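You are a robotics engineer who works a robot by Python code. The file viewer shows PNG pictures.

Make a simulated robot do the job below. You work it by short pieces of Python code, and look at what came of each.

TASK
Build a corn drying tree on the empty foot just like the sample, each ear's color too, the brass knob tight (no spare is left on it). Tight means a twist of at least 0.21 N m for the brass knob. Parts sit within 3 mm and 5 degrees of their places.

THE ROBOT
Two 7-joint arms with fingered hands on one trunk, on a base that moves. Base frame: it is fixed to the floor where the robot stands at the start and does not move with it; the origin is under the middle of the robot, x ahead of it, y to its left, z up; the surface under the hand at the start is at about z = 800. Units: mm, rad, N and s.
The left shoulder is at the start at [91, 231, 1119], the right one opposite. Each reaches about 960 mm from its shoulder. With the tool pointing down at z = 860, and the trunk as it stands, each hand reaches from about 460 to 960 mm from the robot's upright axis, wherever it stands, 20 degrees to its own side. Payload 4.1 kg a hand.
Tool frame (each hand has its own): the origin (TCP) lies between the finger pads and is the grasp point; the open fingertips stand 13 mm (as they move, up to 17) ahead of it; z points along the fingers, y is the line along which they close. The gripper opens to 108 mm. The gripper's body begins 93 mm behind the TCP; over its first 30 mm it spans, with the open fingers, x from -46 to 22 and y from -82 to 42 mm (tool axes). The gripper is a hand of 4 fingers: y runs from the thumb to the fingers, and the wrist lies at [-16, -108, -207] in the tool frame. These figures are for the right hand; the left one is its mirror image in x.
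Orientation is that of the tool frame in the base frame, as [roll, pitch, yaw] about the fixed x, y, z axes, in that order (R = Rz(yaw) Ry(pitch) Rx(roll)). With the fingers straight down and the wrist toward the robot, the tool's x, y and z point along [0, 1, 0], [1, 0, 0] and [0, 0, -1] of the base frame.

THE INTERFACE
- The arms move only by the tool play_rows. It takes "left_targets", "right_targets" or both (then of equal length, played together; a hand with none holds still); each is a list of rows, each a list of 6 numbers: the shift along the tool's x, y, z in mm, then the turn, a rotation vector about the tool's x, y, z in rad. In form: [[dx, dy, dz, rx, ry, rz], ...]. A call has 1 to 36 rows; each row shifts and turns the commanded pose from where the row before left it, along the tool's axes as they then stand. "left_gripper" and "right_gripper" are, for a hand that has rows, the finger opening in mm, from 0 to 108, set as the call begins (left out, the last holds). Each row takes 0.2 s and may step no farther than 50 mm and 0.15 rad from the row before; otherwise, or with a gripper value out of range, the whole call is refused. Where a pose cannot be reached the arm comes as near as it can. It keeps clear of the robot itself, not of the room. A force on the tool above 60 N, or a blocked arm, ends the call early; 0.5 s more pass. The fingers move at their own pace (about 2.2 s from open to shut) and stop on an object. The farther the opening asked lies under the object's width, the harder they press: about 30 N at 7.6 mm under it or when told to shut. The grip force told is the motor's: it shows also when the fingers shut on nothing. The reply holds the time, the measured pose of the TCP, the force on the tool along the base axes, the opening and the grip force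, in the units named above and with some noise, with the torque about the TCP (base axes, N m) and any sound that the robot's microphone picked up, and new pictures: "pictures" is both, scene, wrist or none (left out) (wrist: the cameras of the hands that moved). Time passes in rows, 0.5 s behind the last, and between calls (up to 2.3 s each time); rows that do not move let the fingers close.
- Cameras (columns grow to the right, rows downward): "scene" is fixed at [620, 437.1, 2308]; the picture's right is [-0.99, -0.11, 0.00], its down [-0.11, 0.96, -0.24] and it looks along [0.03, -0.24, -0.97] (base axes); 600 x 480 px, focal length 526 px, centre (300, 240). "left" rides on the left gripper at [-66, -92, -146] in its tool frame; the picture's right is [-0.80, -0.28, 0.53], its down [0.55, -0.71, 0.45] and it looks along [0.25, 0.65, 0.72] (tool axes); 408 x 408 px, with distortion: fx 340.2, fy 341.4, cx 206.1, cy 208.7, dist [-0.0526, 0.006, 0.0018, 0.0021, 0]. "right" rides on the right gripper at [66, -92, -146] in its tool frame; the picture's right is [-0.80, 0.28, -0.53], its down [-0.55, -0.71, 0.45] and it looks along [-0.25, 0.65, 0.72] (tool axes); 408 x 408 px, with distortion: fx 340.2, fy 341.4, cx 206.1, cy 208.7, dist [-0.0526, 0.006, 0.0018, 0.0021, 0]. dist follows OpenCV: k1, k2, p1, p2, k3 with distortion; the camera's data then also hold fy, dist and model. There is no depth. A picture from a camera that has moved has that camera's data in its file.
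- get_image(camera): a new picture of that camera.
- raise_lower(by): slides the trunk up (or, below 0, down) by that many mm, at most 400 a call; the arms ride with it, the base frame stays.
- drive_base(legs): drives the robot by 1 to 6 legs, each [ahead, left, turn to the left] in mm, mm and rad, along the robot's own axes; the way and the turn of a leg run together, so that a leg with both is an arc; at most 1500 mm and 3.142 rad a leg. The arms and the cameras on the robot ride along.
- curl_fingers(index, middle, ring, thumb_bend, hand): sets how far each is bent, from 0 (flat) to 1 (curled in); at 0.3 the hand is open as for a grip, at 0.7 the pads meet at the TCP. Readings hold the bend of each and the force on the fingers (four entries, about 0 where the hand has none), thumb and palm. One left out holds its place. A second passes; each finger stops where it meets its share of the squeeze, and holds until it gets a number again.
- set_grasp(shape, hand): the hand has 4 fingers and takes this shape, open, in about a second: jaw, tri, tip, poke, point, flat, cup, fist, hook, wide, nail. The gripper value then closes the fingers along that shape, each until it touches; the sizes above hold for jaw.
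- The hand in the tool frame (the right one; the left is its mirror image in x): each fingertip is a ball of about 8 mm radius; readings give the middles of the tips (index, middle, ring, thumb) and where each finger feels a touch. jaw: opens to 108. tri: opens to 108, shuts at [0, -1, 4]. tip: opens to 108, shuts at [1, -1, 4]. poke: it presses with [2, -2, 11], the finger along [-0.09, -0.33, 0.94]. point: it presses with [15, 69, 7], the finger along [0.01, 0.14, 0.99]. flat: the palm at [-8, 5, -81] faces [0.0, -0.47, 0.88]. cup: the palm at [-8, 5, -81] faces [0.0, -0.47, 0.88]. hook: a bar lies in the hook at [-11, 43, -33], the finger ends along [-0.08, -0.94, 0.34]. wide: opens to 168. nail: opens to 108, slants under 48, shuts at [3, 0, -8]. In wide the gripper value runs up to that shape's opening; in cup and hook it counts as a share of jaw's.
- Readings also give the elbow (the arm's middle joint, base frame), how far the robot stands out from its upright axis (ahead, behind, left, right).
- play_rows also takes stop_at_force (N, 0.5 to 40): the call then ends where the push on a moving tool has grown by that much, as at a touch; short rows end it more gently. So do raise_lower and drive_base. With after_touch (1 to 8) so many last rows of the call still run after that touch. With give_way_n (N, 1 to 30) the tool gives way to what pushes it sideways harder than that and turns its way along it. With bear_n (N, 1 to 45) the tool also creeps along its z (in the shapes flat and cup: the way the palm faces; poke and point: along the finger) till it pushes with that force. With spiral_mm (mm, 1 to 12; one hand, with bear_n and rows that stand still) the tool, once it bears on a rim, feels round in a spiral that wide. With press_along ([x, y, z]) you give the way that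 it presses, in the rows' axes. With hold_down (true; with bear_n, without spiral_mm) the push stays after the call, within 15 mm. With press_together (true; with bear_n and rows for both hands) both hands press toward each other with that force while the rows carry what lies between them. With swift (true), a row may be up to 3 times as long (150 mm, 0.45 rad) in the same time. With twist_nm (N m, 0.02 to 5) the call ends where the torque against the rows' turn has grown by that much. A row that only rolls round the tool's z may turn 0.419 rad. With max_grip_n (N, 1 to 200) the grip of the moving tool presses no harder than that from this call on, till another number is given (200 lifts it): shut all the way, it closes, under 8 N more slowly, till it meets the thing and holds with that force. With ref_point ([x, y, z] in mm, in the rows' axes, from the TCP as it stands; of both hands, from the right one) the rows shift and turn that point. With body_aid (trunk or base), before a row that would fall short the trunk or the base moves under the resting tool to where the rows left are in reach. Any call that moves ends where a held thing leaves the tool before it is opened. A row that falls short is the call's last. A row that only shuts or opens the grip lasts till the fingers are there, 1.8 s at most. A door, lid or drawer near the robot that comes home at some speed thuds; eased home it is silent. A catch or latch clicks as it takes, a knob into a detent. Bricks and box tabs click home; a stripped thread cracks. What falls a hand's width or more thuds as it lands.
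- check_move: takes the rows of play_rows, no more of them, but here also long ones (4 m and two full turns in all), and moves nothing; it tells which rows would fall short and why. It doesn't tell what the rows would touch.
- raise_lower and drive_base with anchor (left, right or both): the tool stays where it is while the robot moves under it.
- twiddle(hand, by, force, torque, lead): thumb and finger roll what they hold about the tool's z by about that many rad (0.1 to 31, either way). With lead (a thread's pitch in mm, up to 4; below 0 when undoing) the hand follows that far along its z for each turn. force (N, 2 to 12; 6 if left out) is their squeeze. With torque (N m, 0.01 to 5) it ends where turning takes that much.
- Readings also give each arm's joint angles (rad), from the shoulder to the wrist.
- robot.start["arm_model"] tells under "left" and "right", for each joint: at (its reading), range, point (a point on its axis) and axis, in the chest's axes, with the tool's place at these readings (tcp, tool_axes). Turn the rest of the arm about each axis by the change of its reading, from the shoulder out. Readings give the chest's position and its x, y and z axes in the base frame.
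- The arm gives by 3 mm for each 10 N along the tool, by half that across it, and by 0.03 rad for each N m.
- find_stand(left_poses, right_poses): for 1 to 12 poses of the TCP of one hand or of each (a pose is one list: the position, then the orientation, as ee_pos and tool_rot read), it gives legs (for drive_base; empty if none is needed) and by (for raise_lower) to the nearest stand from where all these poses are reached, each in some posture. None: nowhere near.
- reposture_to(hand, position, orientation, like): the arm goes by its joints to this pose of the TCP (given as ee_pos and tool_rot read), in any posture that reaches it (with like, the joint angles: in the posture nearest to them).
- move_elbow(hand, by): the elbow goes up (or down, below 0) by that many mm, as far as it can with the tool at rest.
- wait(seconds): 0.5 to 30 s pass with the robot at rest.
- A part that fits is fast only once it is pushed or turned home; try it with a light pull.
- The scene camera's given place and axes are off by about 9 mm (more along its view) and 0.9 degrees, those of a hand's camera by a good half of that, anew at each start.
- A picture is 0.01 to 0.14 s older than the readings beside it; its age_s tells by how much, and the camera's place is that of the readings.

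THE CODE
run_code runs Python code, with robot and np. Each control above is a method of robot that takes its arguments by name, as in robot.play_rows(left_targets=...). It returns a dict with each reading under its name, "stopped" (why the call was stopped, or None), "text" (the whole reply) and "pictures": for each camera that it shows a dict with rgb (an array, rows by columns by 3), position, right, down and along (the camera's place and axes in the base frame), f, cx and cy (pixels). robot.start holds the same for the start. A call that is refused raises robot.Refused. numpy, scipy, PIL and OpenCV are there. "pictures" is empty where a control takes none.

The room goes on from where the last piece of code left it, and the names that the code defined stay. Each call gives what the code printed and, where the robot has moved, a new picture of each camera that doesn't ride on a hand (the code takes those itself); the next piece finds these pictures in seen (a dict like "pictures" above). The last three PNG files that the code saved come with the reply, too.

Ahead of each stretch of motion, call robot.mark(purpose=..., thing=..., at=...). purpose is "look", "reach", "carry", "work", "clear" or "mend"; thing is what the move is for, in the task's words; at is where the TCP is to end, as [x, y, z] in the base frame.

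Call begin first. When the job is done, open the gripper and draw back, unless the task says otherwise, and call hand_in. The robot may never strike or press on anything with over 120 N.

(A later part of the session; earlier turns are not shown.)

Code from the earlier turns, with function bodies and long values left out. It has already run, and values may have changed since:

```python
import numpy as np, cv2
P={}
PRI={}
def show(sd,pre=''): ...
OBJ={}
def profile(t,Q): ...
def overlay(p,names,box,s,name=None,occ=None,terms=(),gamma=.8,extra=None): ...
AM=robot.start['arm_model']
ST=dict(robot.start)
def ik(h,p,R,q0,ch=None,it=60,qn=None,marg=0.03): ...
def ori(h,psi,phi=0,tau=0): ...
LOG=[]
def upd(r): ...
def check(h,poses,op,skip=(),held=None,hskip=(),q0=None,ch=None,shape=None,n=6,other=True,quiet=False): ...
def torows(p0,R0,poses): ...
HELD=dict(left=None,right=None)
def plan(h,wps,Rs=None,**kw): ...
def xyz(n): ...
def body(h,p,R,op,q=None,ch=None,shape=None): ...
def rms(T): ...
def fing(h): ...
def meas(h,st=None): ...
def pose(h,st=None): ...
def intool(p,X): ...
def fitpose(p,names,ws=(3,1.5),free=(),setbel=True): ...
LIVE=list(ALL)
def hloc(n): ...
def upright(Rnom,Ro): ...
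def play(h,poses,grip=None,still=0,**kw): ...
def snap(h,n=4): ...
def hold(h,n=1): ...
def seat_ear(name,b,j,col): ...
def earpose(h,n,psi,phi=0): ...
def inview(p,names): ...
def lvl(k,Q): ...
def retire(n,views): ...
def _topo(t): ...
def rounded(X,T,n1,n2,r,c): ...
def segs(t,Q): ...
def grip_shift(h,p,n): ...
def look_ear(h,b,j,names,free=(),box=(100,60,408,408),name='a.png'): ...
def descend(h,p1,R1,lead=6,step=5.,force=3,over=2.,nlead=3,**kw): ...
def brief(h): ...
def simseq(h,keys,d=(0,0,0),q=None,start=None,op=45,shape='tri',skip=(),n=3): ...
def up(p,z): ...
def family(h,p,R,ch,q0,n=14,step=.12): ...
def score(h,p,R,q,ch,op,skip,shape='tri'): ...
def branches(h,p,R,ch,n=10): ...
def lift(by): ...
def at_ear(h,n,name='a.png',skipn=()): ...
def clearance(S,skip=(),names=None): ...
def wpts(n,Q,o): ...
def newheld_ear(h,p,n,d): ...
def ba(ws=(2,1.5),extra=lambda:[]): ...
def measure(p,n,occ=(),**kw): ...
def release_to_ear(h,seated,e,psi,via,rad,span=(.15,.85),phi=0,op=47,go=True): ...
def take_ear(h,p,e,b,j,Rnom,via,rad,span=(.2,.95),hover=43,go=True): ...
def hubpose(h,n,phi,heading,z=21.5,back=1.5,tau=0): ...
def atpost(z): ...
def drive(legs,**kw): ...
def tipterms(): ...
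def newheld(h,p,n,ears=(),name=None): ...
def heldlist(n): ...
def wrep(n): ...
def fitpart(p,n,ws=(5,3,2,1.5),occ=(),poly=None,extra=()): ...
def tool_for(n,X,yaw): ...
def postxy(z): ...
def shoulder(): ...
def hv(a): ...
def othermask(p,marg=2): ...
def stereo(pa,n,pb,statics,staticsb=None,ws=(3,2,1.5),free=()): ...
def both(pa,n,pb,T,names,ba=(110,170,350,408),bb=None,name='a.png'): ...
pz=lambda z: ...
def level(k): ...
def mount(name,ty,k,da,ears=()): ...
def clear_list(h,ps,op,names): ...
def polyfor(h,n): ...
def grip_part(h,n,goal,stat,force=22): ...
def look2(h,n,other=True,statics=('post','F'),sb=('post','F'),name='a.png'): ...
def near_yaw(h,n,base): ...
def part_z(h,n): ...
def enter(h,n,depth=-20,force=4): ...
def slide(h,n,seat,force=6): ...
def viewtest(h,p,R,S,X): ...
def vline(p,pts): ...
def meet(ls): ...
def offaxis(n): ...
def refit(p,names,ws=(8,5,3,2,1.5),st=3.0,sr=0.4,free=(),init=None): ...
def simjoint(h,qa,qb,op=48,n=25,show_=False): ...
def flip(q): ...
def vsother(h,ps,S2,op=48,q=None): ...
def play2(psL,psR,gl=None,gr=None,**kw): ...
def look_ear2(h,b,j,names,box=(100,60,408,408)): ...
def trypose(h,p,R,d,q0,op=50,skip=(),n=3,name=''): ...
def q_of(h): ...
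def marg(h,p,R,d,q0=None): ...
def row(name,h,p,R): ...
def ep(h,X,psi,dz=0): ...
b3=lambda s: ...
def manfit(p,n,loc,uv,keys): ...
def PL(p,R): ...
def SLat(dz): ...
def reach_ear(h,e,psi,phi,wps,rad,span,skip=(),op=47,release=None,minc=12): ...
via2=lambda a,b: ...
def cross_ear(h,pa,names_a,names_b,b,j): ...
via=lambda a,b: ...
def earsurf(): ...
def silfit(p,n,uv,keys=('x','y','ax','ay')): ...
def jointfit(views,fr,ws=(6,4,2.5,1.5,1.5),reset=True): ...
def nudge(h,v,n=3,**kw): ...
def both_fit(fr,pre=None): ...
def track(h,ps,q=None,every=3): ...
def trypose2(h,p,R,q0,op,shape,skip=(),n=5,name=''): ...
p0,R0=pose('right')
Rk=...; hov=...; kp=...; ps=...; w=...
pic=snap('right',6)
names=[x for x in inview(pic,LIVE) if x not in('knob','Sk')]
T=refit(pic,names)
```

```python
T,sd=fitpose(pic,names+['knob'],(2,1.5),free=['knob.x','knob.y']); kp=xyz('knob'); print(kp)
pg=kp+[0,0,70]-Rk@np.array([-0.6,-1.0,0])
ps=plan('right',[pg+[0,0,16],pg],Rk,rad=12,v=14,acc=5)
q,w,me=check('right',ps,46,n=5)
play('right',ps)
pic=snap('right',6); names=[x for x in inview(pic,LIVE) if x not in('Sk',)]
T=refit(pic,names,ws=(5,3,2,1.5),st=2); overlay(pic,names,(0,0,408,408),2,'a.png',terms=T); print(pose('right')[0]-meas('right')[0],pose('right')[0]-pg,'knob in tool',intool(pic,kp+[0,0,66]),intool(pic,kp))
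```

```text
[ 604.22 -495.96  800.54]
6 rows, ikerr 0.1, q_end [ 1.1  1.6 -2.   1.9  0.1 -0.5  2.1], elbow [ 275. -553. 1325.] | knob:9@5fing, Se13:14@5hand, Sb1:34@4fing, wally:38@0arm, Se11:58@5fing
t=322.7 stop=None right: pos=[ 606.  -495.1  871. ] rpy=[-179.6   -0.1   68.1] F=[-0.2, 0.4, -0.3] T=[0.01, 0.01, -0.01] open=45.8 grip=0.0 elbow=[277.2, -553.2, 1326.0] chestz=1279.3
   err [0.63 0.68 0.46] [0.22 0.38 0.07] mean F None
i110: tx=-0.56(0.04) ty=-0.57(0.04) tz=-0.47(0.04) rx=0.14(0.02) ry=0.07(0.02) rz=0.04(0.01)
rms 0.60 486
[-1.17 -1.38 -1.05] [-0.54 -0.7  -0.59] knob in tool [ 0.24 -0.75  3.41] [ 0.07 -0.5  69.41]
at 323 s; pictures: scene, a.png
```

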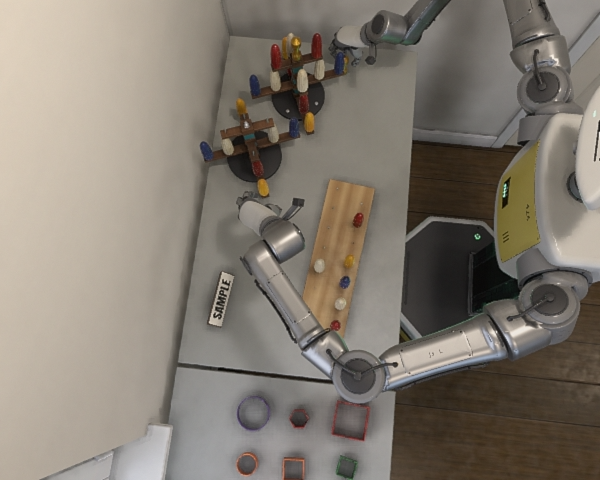

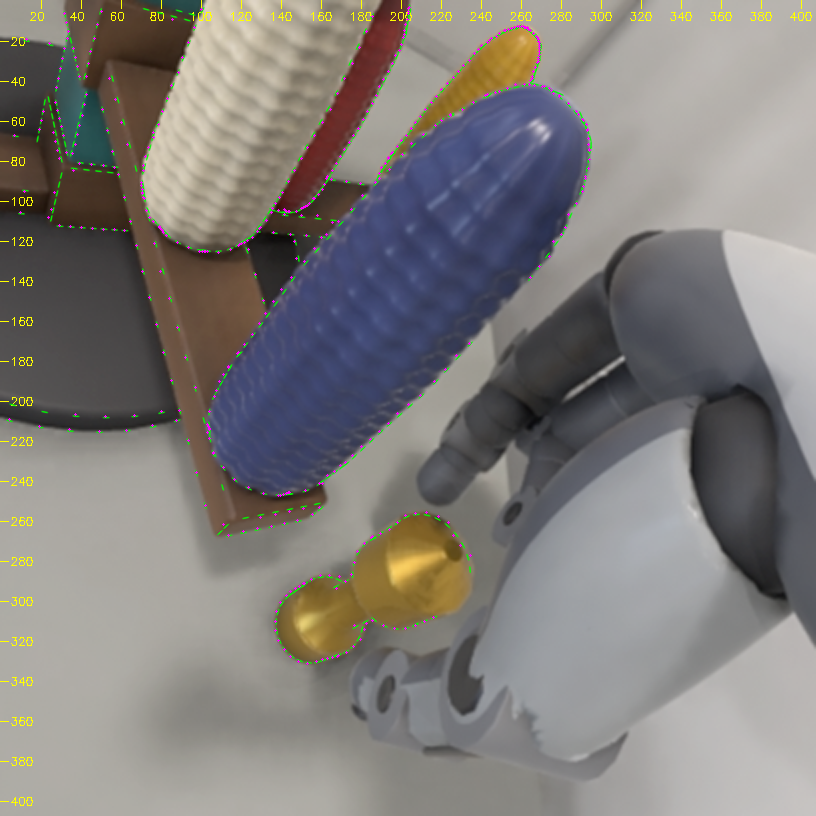

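```python
play('right',[],grip=0,still=7,max_grip_n=12); fing('right')
pic=snap('right',6); names=[x for x in inview(pic,LIVE) if x not in('Sk','knob')]
T=refit(pic,names,ws=(3,2,1.5),st=1.5)
hr=newheld('right',pic,'knob'); print(hr,wrep(hr),{k:PRI[k] for k in P if k.startswith('hr.')})
overlay(pic,[hr],(110,220,270,360),6,'a.png')
```

```text
t=325.4 stop=None right: pos=[ 606.1 -495.1  870.9] rpy=[-179.6   -0.1   68.1] F=[-0.5, 0.6, 0.1] T=[0.0, 0.02, 0.02] open=24.7 grip=12.2 elbow=[277.2, -553.2, 1326.0] chestz=1279.3
   err [1.27 1.38 0.95] [-0.01  0.24 -0.01] mean F [0.02, -0.05, 0.04]
   tips [[0.2, 18.2, 4.1], [-9.2, -2.0, -62.6], [-27.7, -3.9, -70.9], [-1.2, -20.5, 2.4]] ff [10.9, 0.1, 0.0, 0.1, 10.8, 0.1] {'right_touch': [[-0.6, 13.5, 3.3], None, None, [0.1, -13.9, 1.3]]}
i111: tx=-0.08(0.05) ty=0.12(0.04) tz=-0.06(0.05) rx=0.03(0.03) ry=-0.05(0.02) rz=-0.02(0.02)
rms 0.58 431
hr [ 604.22 -495.96  800.54] yaw -0.00 tilt [-0. -0.] {'hr.x': (0.0, 2), 'hr.y': (0.0, 2), 'hr.z': (0.0, 1.0), 'hr.ax': (0.0, 3), 'hr.ay': (0.0, 3), 'hr.az': (0.0, 3), 'hr.dr': (0.0, 0.4)}
at 325 s; pictures: scene, a.png
```

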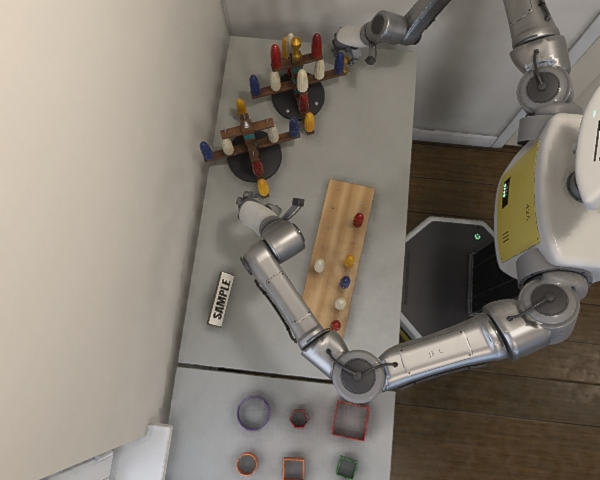

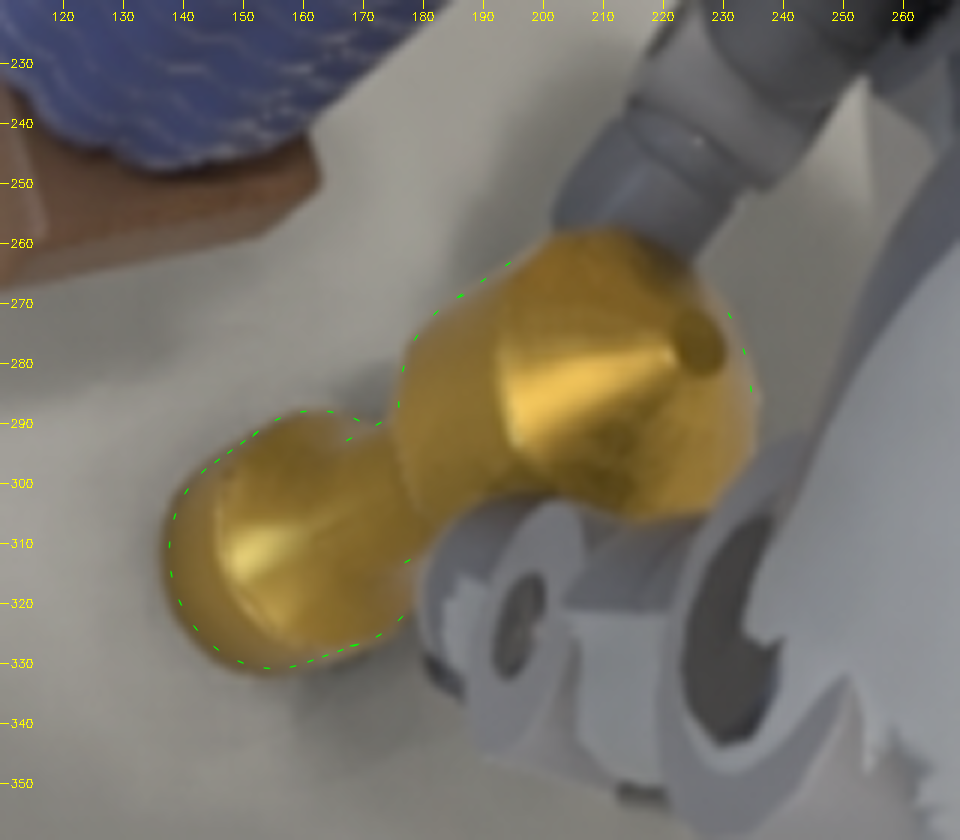

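```python
KP=np.array([[178,408],[178,322],[184,309],[194,302],[204,300],[214,304],[228,302],[235,294],[250,270],[300,200],[408,100],[408,408]])
KPl=KP.copy()
print(polyfor('right','hr')[:3] if polyfor('right','hr') is not None else None)
PRI['hr.z']=(0,0.3); PRI['hr.az']=(0,0.01)
f_,sd=fitpart(pic,'hr',ws=(3,2,1.5),poly=polyfor('right','hr')); show(sd); print(wrep('hr'),rms([f_]),len(f_.q),hloc('hr')[0])
overlay(pic,[hr],(110,220,270,360),6,'a.png',terms=[f_]); HELD['right']=heldlist('hr')
def tool_for_knob(X,psi):
    t,Ro=hloc('hr'); R=upright(ori('right',psi),Ro); return np.array(X)-R@t,R
STUD=shoulder()+P['post.sh']; print('stud top',STUD,P['post.sr'])
p0,R0=pose('right')
p1,R1=tool_for_knob(postxy(STUD+9),100)
wps=[p0+[0,0,14]-3*hv(68),p0+[-25,-22,50],np.array([520,-470,950.]),np.array([555,-290,960.]),np.array([665,-165,1070.]),up(p1,p1[2]+25)+[-15,0,0],p1]
ps=plan('right',wps,R1,rad=[10,30,60,80,90,22],span=(0.45,0.9))
try: q,w,me=check('right',ps[1:],26,held=heldlist(hr),n=9)
except Exception as e: print('ERR',e)
track('right',ps); print(robot.check_move(right_targets=torows(p0,R0,ps))['text'][:60])
```

```text
[[  0 150]
 [100 183]
 [141 211]]
hr: x=-0.70(0.17) y=0.02(0.23) z=0.30(0.29) ax=1.22(0.18) ay=0.15(0.14) az=-0.00(0.01)
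[ 603.35 -494.59  800.86] yaw 0.00 tilt [ 0.15 -1.22] 0.5547283165189832 46 [ 0.79 -1.84 69.05]
stud top 1034.3145392219858 3.5792219387605133
21 rows, ikerr 0.1, q_end [ 2.1  0.9 -2.4  1.7  1.3 -0.4  1.2], elbow [ 470. -331. 1494.] | held/post:9@20, held/table:21@0, Se13:23@4fing, held/B3:23@20, held/Sb1:31@0, wally:35@2arm, Sb1:35@0fing, held/Se13:41@0, held/P2:51@20
     0 [ 604. -498.  876.] [ 1.09  1.61 -2.03  1.9   0.11 -0.53  2.07] [ 274. -552. 1331.] 0.1
     3 [ 559. -502.  930.] [ 1.18  1.8  -2.07  2.09  0.17 -0.56  1.94] [ 214. -558. 1371.] 0.0
     6 [ 533. -401.  954.] [ 1.21  1.78 -2.06  2.39  0.18 -0.88  1.99] [ 224. -557. 1370.] 0.0
     9 [ 564. -293.  972.] [ 1.66  1.45 -2.42  2.48  0.27 -1.11  2.26] [ 348. -510. 1395.] 0.0
     12 [ 623. -213. 1028.] [ 1.86  1.28 -2.35  2.44  0.52 -1.03  2.14] [ 400. -458. 1440.] 0.0
     15 [ 711. -172. 1086.] [ 2.02  1.17 -2.31  2.2   0.78 -0.74  1.8 ] [ 418. -416. 1482.] 0.0
     18 [ 815. -177. 1128.] [ 2.11  0.99 -2.4   1.84  1.21 -0.43  1.35] [ 445. -356. 1509.] 0.1
     21 [ 854. -179. 1112.] [ 2.05  0.9  -2.41  1.68  1.34 -0.36  1.24] [ 470. -331. 1494.] 0.1
every row is in reach
right fingertips at the last pose, as
at 325 s; pictures: scene, a.png
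```

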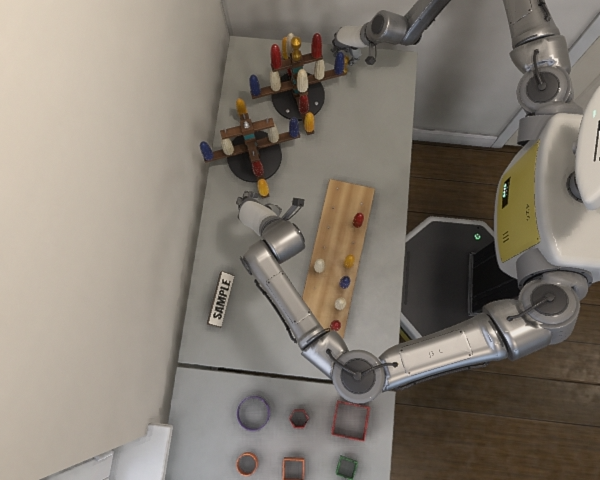

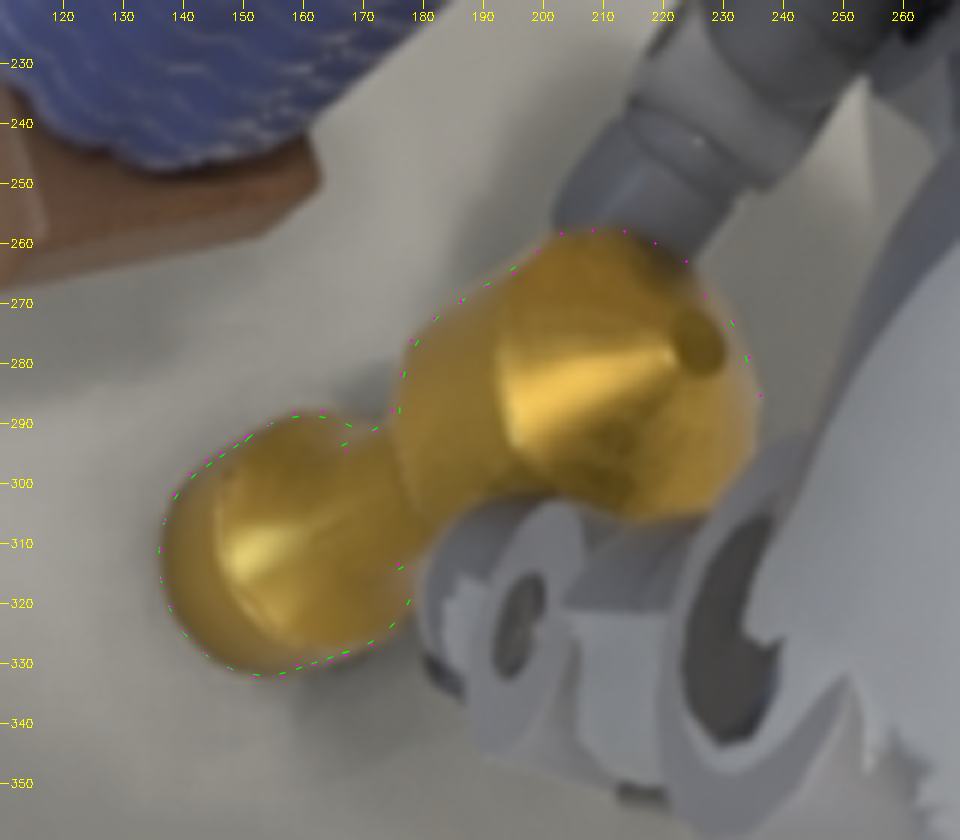

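```python
p1,R1=tool_for_knob(postxy(STUD+11),85)
wps=[p0+[0,0,14]-3*hv(68),p0+[-25,-22,50],np.array([520,-470,945.]),np.array([560,-290,955.]),np.array([672,-165,1065.]),up(p1,p1[2]+25)+[-15,0,0],p1]
ps=plan('right',wps,R1,rad=[10,30,60,80,90,22],span=(0.45,0.9),v=35,acc=8)
q,w,me=check('right',ps[1:],26,held=heldlist(hr),n=9)
if me<1 and all(v[0]>(8 if 'post' in k else 14) for k,v in w if 'table' not in k):
    robot.mark(purpose='carry',thing='brass knob',at=tool_for_knob(postxy(STUD),85)[0].round().tolist())
    play('right',ps); fing('right'); print(ST['right_joint angles'])
    for k in ('hr.ax','hr.ay'): PRI[k]=(P[k],3)
    SA=('post','F','B3','B2','B1','P2','e10','e12'); SB=('post','F','B3','B2','B1','P2','B0','e00','e02','e12','e10')
    pa,pb=look2('right',hr,statics=SA,sb=SB); print(wrep(hr),'off',xyz(hr)-postxy(STUD))
```

```text
24 rows, ikerr 0.0, q_end [ 1.8  1.  -1.9  1.7  1.2 -0.9  1.4], elbow [ 477. -384. 1417.] | held/post:11@23, held/table:16@0, Se13:20@5fing, held/B3:25@23, held/Sb1:29@0, Sb1:34@0fing, wally:35@3arm, held/Se13:40@0, held/P2:53@23
t=330.9 stop=None right: pos=[ 855.5 -177.2 1114.4] rpy=[179.8   0.9  85.1] F=[-0.5, -0.1, -0.8] T=[0.0, -0.02, -0.02] open=24.3 grip=11.6 elbow=[476.3, -388.6, 1401.9] chestz=1275.3
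   err [1.6  2.17 0.03] [-0.04  0.16  0.14] mean F None
   tips [[0.2, 18.2, 4.1], [-9.2, -2.0, -62.6], [-27.7, -3.9, -70.9], [-1.2, -20.5, 2.4]] ff [10.6, 0.0, 0.0, 0.1, 10.5, 0.0] {'right_touch': [[-0.1, 13.2, 3.9], None, None, [-1.2, -14.0, 2.7]]}
[1.719, 1.016, -1.805, 1.695, 1.147, -0.93, 1.353]
rms 0.55 [('r', 'hr', 49), ('r', 'post', 9), ('r', 'F', 12), ('r', 'B3', 97), ('r', 'B2', 32), ('r', 'B1', 45), ('r', 'P2', 15), ('r', 'e10', 63), ('r', 'e12', 105), ('l', 'hr', 38), ('l', 'post', 16), ('l', 'F', 41), ('l', 'B3', 103), ('l', 'B2', 57), ('l', 'B1', 73), ('l', 'P2', 23), ('l', 'B0', 18), ('l', 'e00', 86), ('l', 'e02', 99), ('l', 'e12', 119), ('l', 'e10', 115)]
part from shoulder (post axes) [ 1.29 -0.5  25.59] yaw -4.34 tilt [0.17 0.41] | in hand [np.float64(-0.36), np.float64(0.03), np.float64(-0.31), np.float64(1.2), np.float64(0.5), np.float64(-0.0), np.float64(0.07)]
[ 853.87 -179.49 1043.45] yaw 17.06 tilt [0.17 0.41] off [1.38 0.   9.14]
at 331 s; pictures: scene, a.png
```

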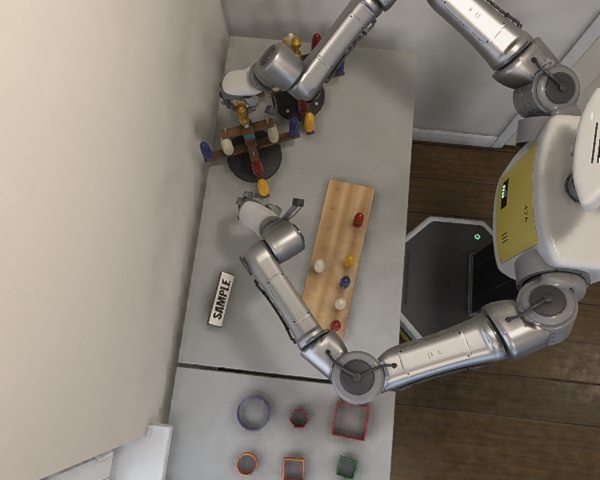

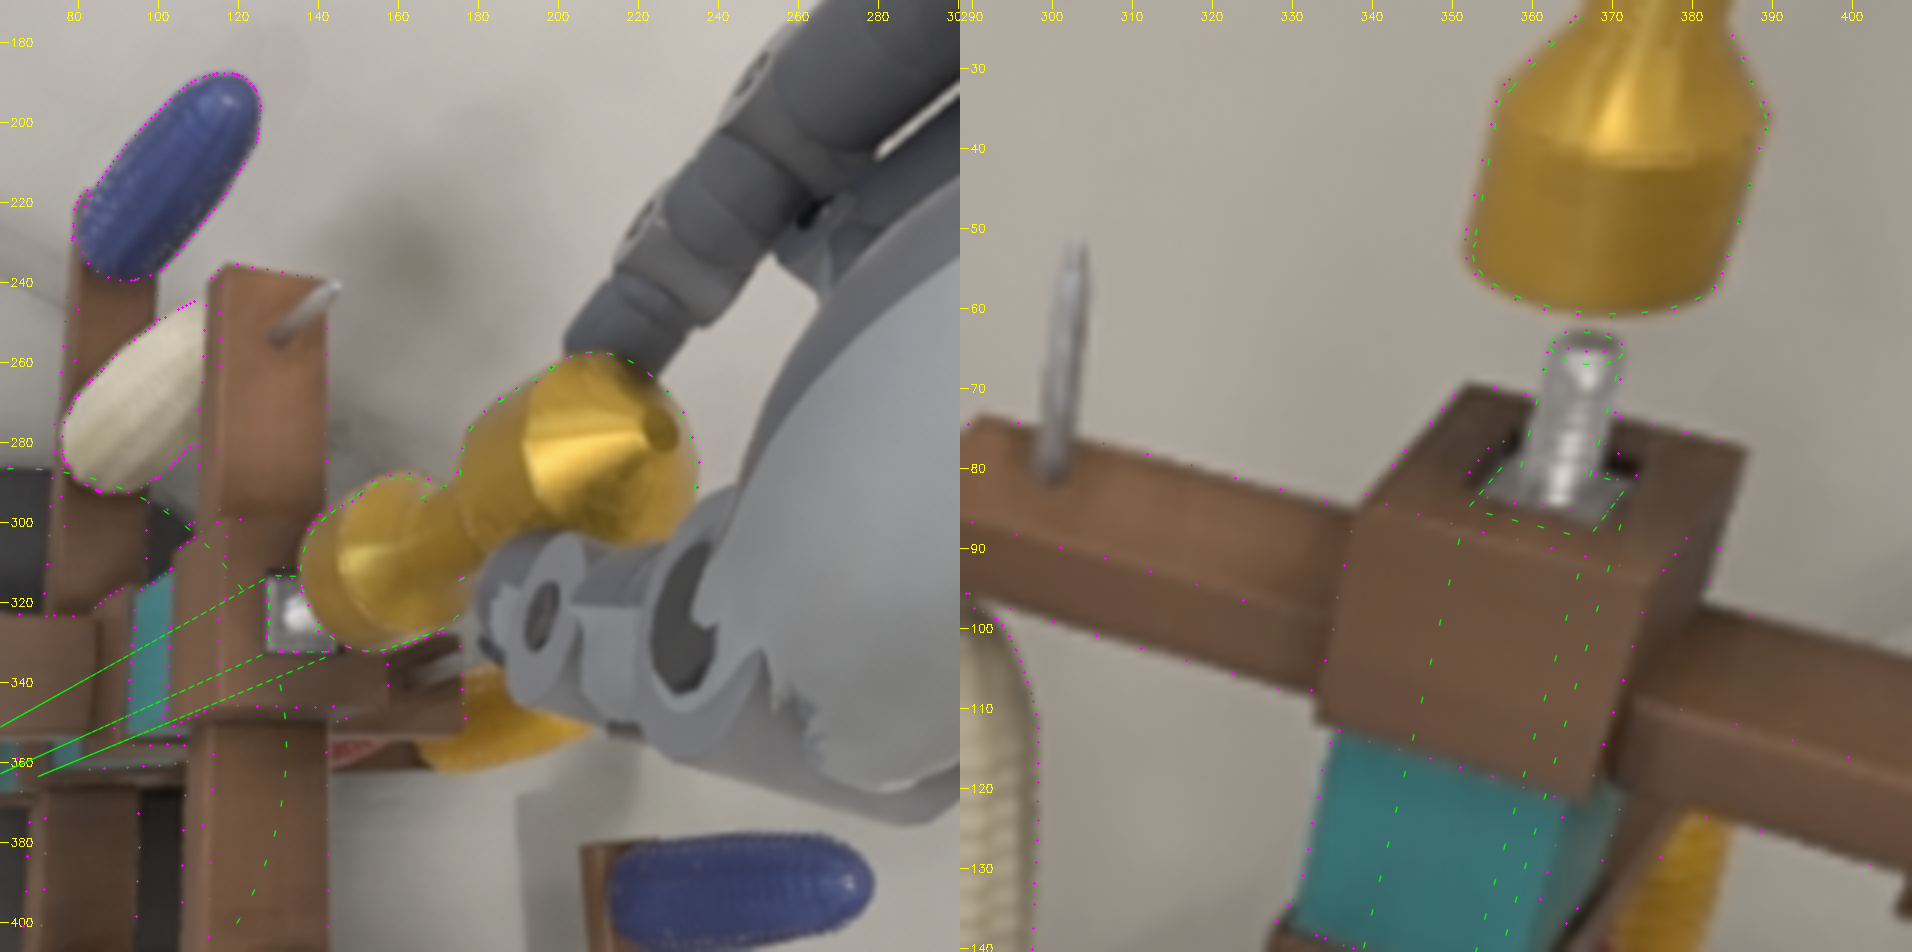

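```python
p1,R1=tool_for_knob(postxy(STUD+2),85); p0,R0=pose('right')
play('right',[(np.r_[p1[:2],p0[2]-3],R1),(p1+[0,0,1],R1),(p1,R1)])
pa,pb=look2('right',hr,statics=SA,sb=SB); print(wrep(hr),'off',xyz(hr)-postxy(STUD))
```

```text
t=332.0 stop=None right: pos=[ 853.5 -177.8 1107.5] rpy=[179.7   1.   85.1] F=[0.1, 0.8, -0.8] T=[-0.02, -0.02, 0.01] open=24.3 grip=12.1 elbow=[477.1, -391.9, 1397.9] chestz=1275.3
   err [-0.04  1.67  1.51] [-0.29  0.39  0.14] mean F None
rms 0.56 [('r', 'hr', 48), ('r', 'post', 4), ('r', 'F', 12), ('r', 'B3', 94), ('r', 'B2', 32), ('r', 'B1', 51), ('r', 'P2', 15), ('r', 'e10', 60), ('r', 'e12', 103), ('l', 'hr', 41), ('l', 'post', 5), ('l', 'F', 41), ('l', 'B3', 104), ('l', 'B2', 58), ('l', 'B1', 74), ('l', 'P2', 23), ('l', 'B0', 22), ('l', 'e00', 87), ('l', 'e02', 99), ('l', 'e12', 119), ('l', 'e10', 116)]
part from shoulder (post axes) [-0.04  0.08 18.75] yaw -4.32 tilt [-0.13 -0.1 ] | in hand [np.float64(-0.45), np.float64(0.07), np.float64(-0.12), np.float64(1.64), np.float64(0.2), np.float64(-0.0), np.float64(0.07)]
[ 852.42 -179.44 1036.61] yaw 17.08 tilt [-0.13 -0.1 ] off [-0.06  0.06  2.3 ]
at 332 s; pictures: scene, a.png
```

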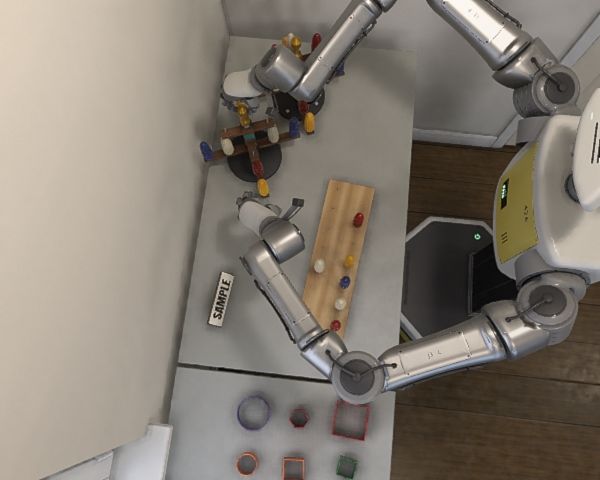

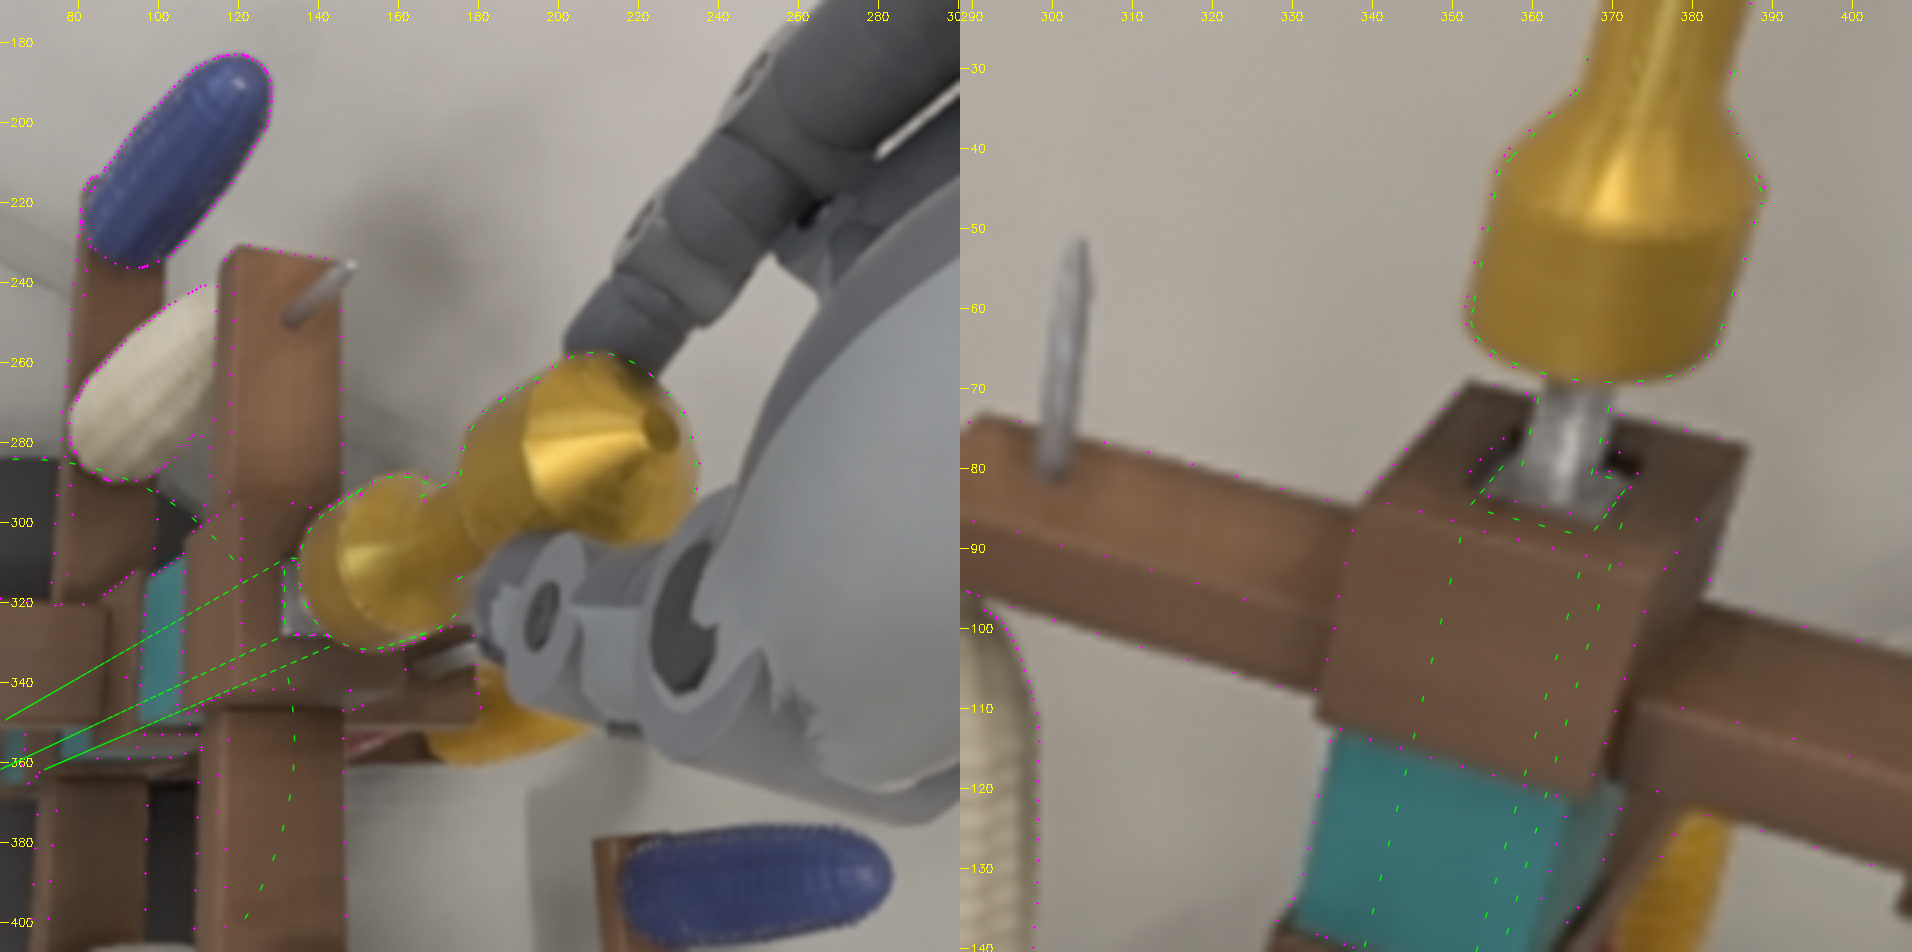

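```python
p0,R0=pose('right')
r=play('right',[(p0-[0,0,1.5*k],R0) for k in range(1,12)],stop_at_force=2.5); fing('right')
pa,pb=look2('right',hr,statics=SA,sb=SB); print(wrep(hr),'off',xyz(hr)-postxy(STUD),'above hub',xyz(hr)[2]-level(3)-28)
```

```text
t=333.3 stop=stopped in row 4 (right hand): the force on the tool changed right: pos=[ 853.8 -178.2 1106. ] rpy=[179.7   1.   85.1] F=[0.3, -1.1, 0.2] T=[0.03, -0.03, -0.03] open=24.4 grip=11.9 elbow=[474.9, -388.5, 1398.1] chestz=1275.3
   err [ 0.37  1.3  16.4 ] [ 0.13  0.36 -0.01] mean F None
   tips [[0.2, 18.2, 4.1], [-9.2, -2.0, -62.6], [-27.7, -3.9, -70.9], [-1.2, -20.5, 2.4]] ff [11.2, 0.1, 0.1, 0.0, 10.9, 0.0] {'right_touch': [[0.4, 13.4, 4.0], None, None, [-0.7, -14.5, 2.9]]}
rms 0.56 [('r', 'hr', 47), ('r', 'F', 12), ('r', 'B3', 98), ('r', 'B2', 31), ('r', 'B1', 52), ('r', 'P2', 15), ('r', 'e10', 61), ('r', 'e12', 103), ('l', 'hr', 41), ('l', 'post', 5), ('l', 'F', 41), ('l', 'B3', 105), ('l', 'B2', 58), ('l', 'B1', 73), ('l', 'P2', 23), ('l', 'B0', 22), ('l', 'e00', 89), ('l', 'e02', 99), ('l', 'e12', 119), ('l', 'e10', 115)]
part from shoulder (post axes) [-0.97 -0.17 18.03] yaw -4.31 tilt [-0.41  0.13] | in hand [np.float64(-0.44), np.float64(0.08), np.float64(-0.04), np.float64(1.37), np.float64(-0.04), np.float64(-0.0), np.float64(0.07)]
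[ 851.65 -180.01 1035.89] yaw 17.09 tilt [-0.41  0.13] off [-0.84 -0.51  1.58] above hub 15.589979567092996
at 333 s; pictures: scene, a.png
```

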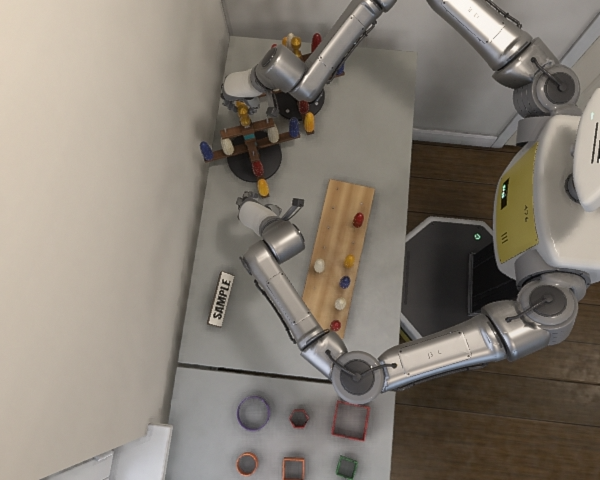

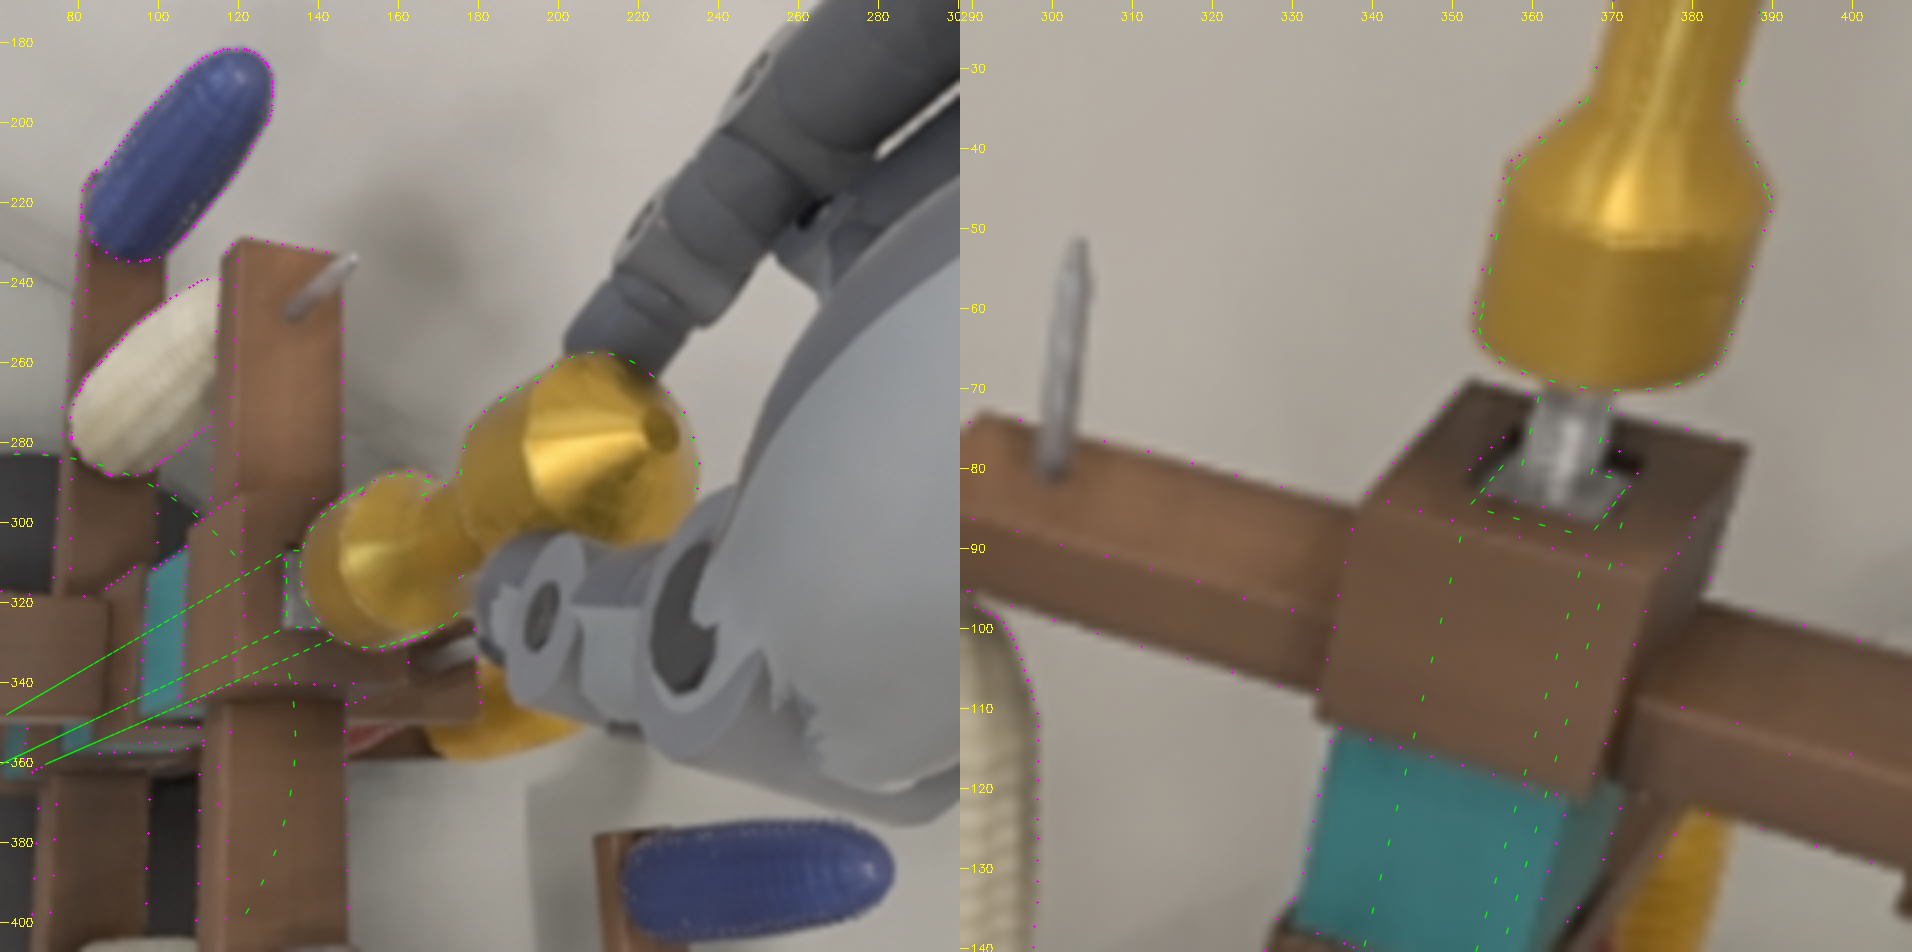

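```python
print(r['text'][:1500])
r=upd(robot.wait(seconds=1.0)); print({k:v for k,v in r.items() if 'right' in k and ('force' in k or 'torque' in k or 'pos' in k)})
print([ (round(l['time_s'],1),l.get('right_ft_force'),l.get('right_mean force')) for l in LOG[-7:]])
```

```text
time_s: 333.3
left_ee_pos: [777.4, 34.4, 1015.4]
left_tool_rot: [3.136, 0.493, 1.298]
left_ft_force: [-0.6, -0.2, 0.1]
left_wrist_torque: [0.04, 0.05, 0.0]
left_opening: 47.0
left_grasp_force: 0.1
left_shape: tri
left_bend: [0.53, 0.53, 0.95, 0.52]
left_finger forces: [0.1, 0.0, 0.0, 0.0, 0.0, 0.0]
left_fingertips: [[-9.7, 30.8, 4.1], [9.7, 31.1, 4.7], [26.6, -7.7, -58.8], [2.4, -31.4, 2.7]]
left_joint angles: [1.269, 0.745, -1.26, 1.386, -1.744, 0.66, -2.335]
left_elbow: [512.7, 447.0, 1234.2]
right_ee_pos: [853.8, -178.2, 1106.0]
right_tool_rot: [3.136, 0.018, 1.486]
right_ft_force: [0.3, -1.1, 0.2]
right_wrist_torque: [0.03, -0.03, -0.03]
right_opening: 24.4
right_grasp_force: 11.9
right_shape: tip
right_bend: [0.62, 1.0, 1.0, 0.6]
right_finger forces: [11.2, 0.1, 0.1, 0.0, 10.9, 0.0]
right_fingertips: [[0.2, 18.2, 4.1], [-9.2, -2.0, -62.6], [-27.7, -3.9, -70.9], [-1.2, -20.5, 2.4]]
right_touch: [[0.4, 13.4, 4.0], -, -, [-0.7, -14.5, 2.9]]
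right_joint angles: [1.703, 1.019, -1.805, 1.705, 1.122, -0.927, 1.368]
right_elbow: [474.9, -388.5, 1398.1]
right joints allow a turn about the tool's z of: [1.92, -1.745]
trunk travel left (down, up): [-782.0, 158.0]
robot x, y, heading: [75.1, 50.6, 0.006]
stands out: [823.0, 289.0, 467.0, 525.0]
chest position: [84.5, 49.4, 1275.3]
chest axes: [[1.0, 0.0014, -0.0051], [-0.0014, 1.0, 0.0004], [0.0051, -0.0003, 1.0]]
stopped in row 4 (right hand): the force on the tool changed by as much as was asked; the commanded pose now lies on the
{'right_ee_pos': [853.8, -178.4, 1105.9], 'right_ft_force': [0.6, -0.3, 0.3], 'right_mean force': [0.18, 0.0, 0.48], 'right_wrist_torque': [-0.02, 0.01, -0.01], 'right_grasp_force': 11.2, 'right_finger forces': [11.2, 0.1, 0.0, 0.0, 10.9, 0.0]}
[(321.3, [0.8, 0.3, 0.8], None), (322.7, [-0.2, 0.4, -0.3], None), (325.4, [-0.5, 0.6, 0.1], [0.02, -0.05, 0.04]), (330.9, [-0.5, -0.1, -0.8], None), (332.0, [0.1, 0.8, -0.8], None), (333.3, [0.3, -1.1, 0.2], None), (334.3, [0.6, -0.3, 0.3], [0.18, 0.0, 0.48])]
at 334 s; pictures: scene
```

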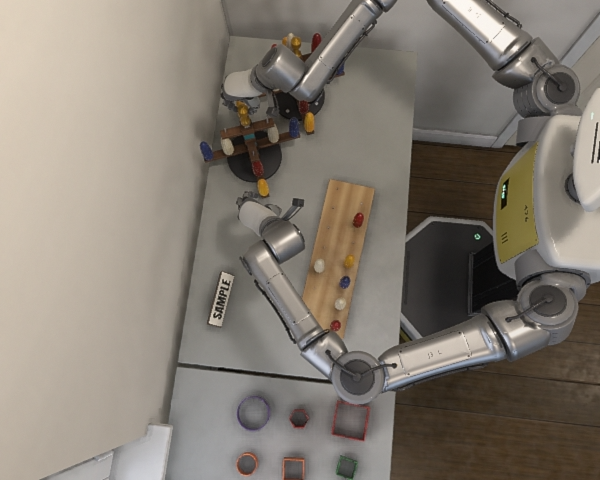

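```python
p0,R0=pose('right'); v=np.array([1.1,0.5,0])
robot.mark(purpose='work',thing='brass knob',at=(p0+v-[0,0,3]).round().tolist())
r=play('right',[(p0+v*k/4,R0) for k in range(1,5)],still=4,bear_n=2.5); fing('right')
pa,pb=look2('right',hr,statics=SA,sb=SB); print(wrep(hr),'off',xyz(hr)-postxy(STUD),'above hub',xyz(hr)[2]-level(3)-28)
```

```text
t=336.4 stop=None right: pos=[ 854.6 -177.2 1102.2] rpy=[179.7   1.   85.1] F=[-0.4, 0.8, -0.3] T=[-0.02, 0.0, 0.0] open=23.5 grip=12.1 elbow=[475.5, -388.4, 1395.2] chestz=1275.3
   err [ 1.15  2.13 -3.1 ] [ 0.16  0.33 -0.01] mean F [-0.07, 0.05, -0.39]
   tips [[1.0, 18.5, 4.5], [-9.1, -3.5, -63.2], [-27.7, -3.9, -70.9], [-1.2, -20.5, 2.4]] ff [11.1, 0.0, 0.0, 0.1, 11.1, 0.0] {'right_touch': [[1.1, 12.9, 4.3], None, None, [-0.8, -14.9, 2.0]]}
rms 0.55 [('r', 'hr', 48), ('r', 'F', 12), ('r', 'B3', 95), ('r', 'B2', 30), ('r', 'B1', 50), ('r', 'P2', 15), ('r', 'e10', 60), ('r', 'e12', 104), ('l', 'hr', 44), ('l', 'post', 3), ('l', 'F', 41), ('l', 'B3', 101), ('l', 'B2', 59), ('l', 'B1', 73), ('l', 'P2', 23), ('l', 'B0', 23), ('l', 'e00', 90), ('l', 'e02', 99), ('l', 'e12', 119), ('l', 'e10', 115)]
part from shoulder (post axes) [-0.77  1.53 15.84] yaw -4.31 tilt [ 0.45 -0.51] | in hand [np.float64(-0.54), np.float64(0.52), np.float64(-0.11), np.float64(2.27), np.float64(0.63), np.float64(-0.0), np.float64(0.07)]
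[ 851.21 -178.35 1033.7 ] yaw 17.09 tilt [ 0.45 -0.51] off [-1.27  1.15 -0.61] above hub 13.402118584475375
at 336 s; pictures: scene, a.png
```

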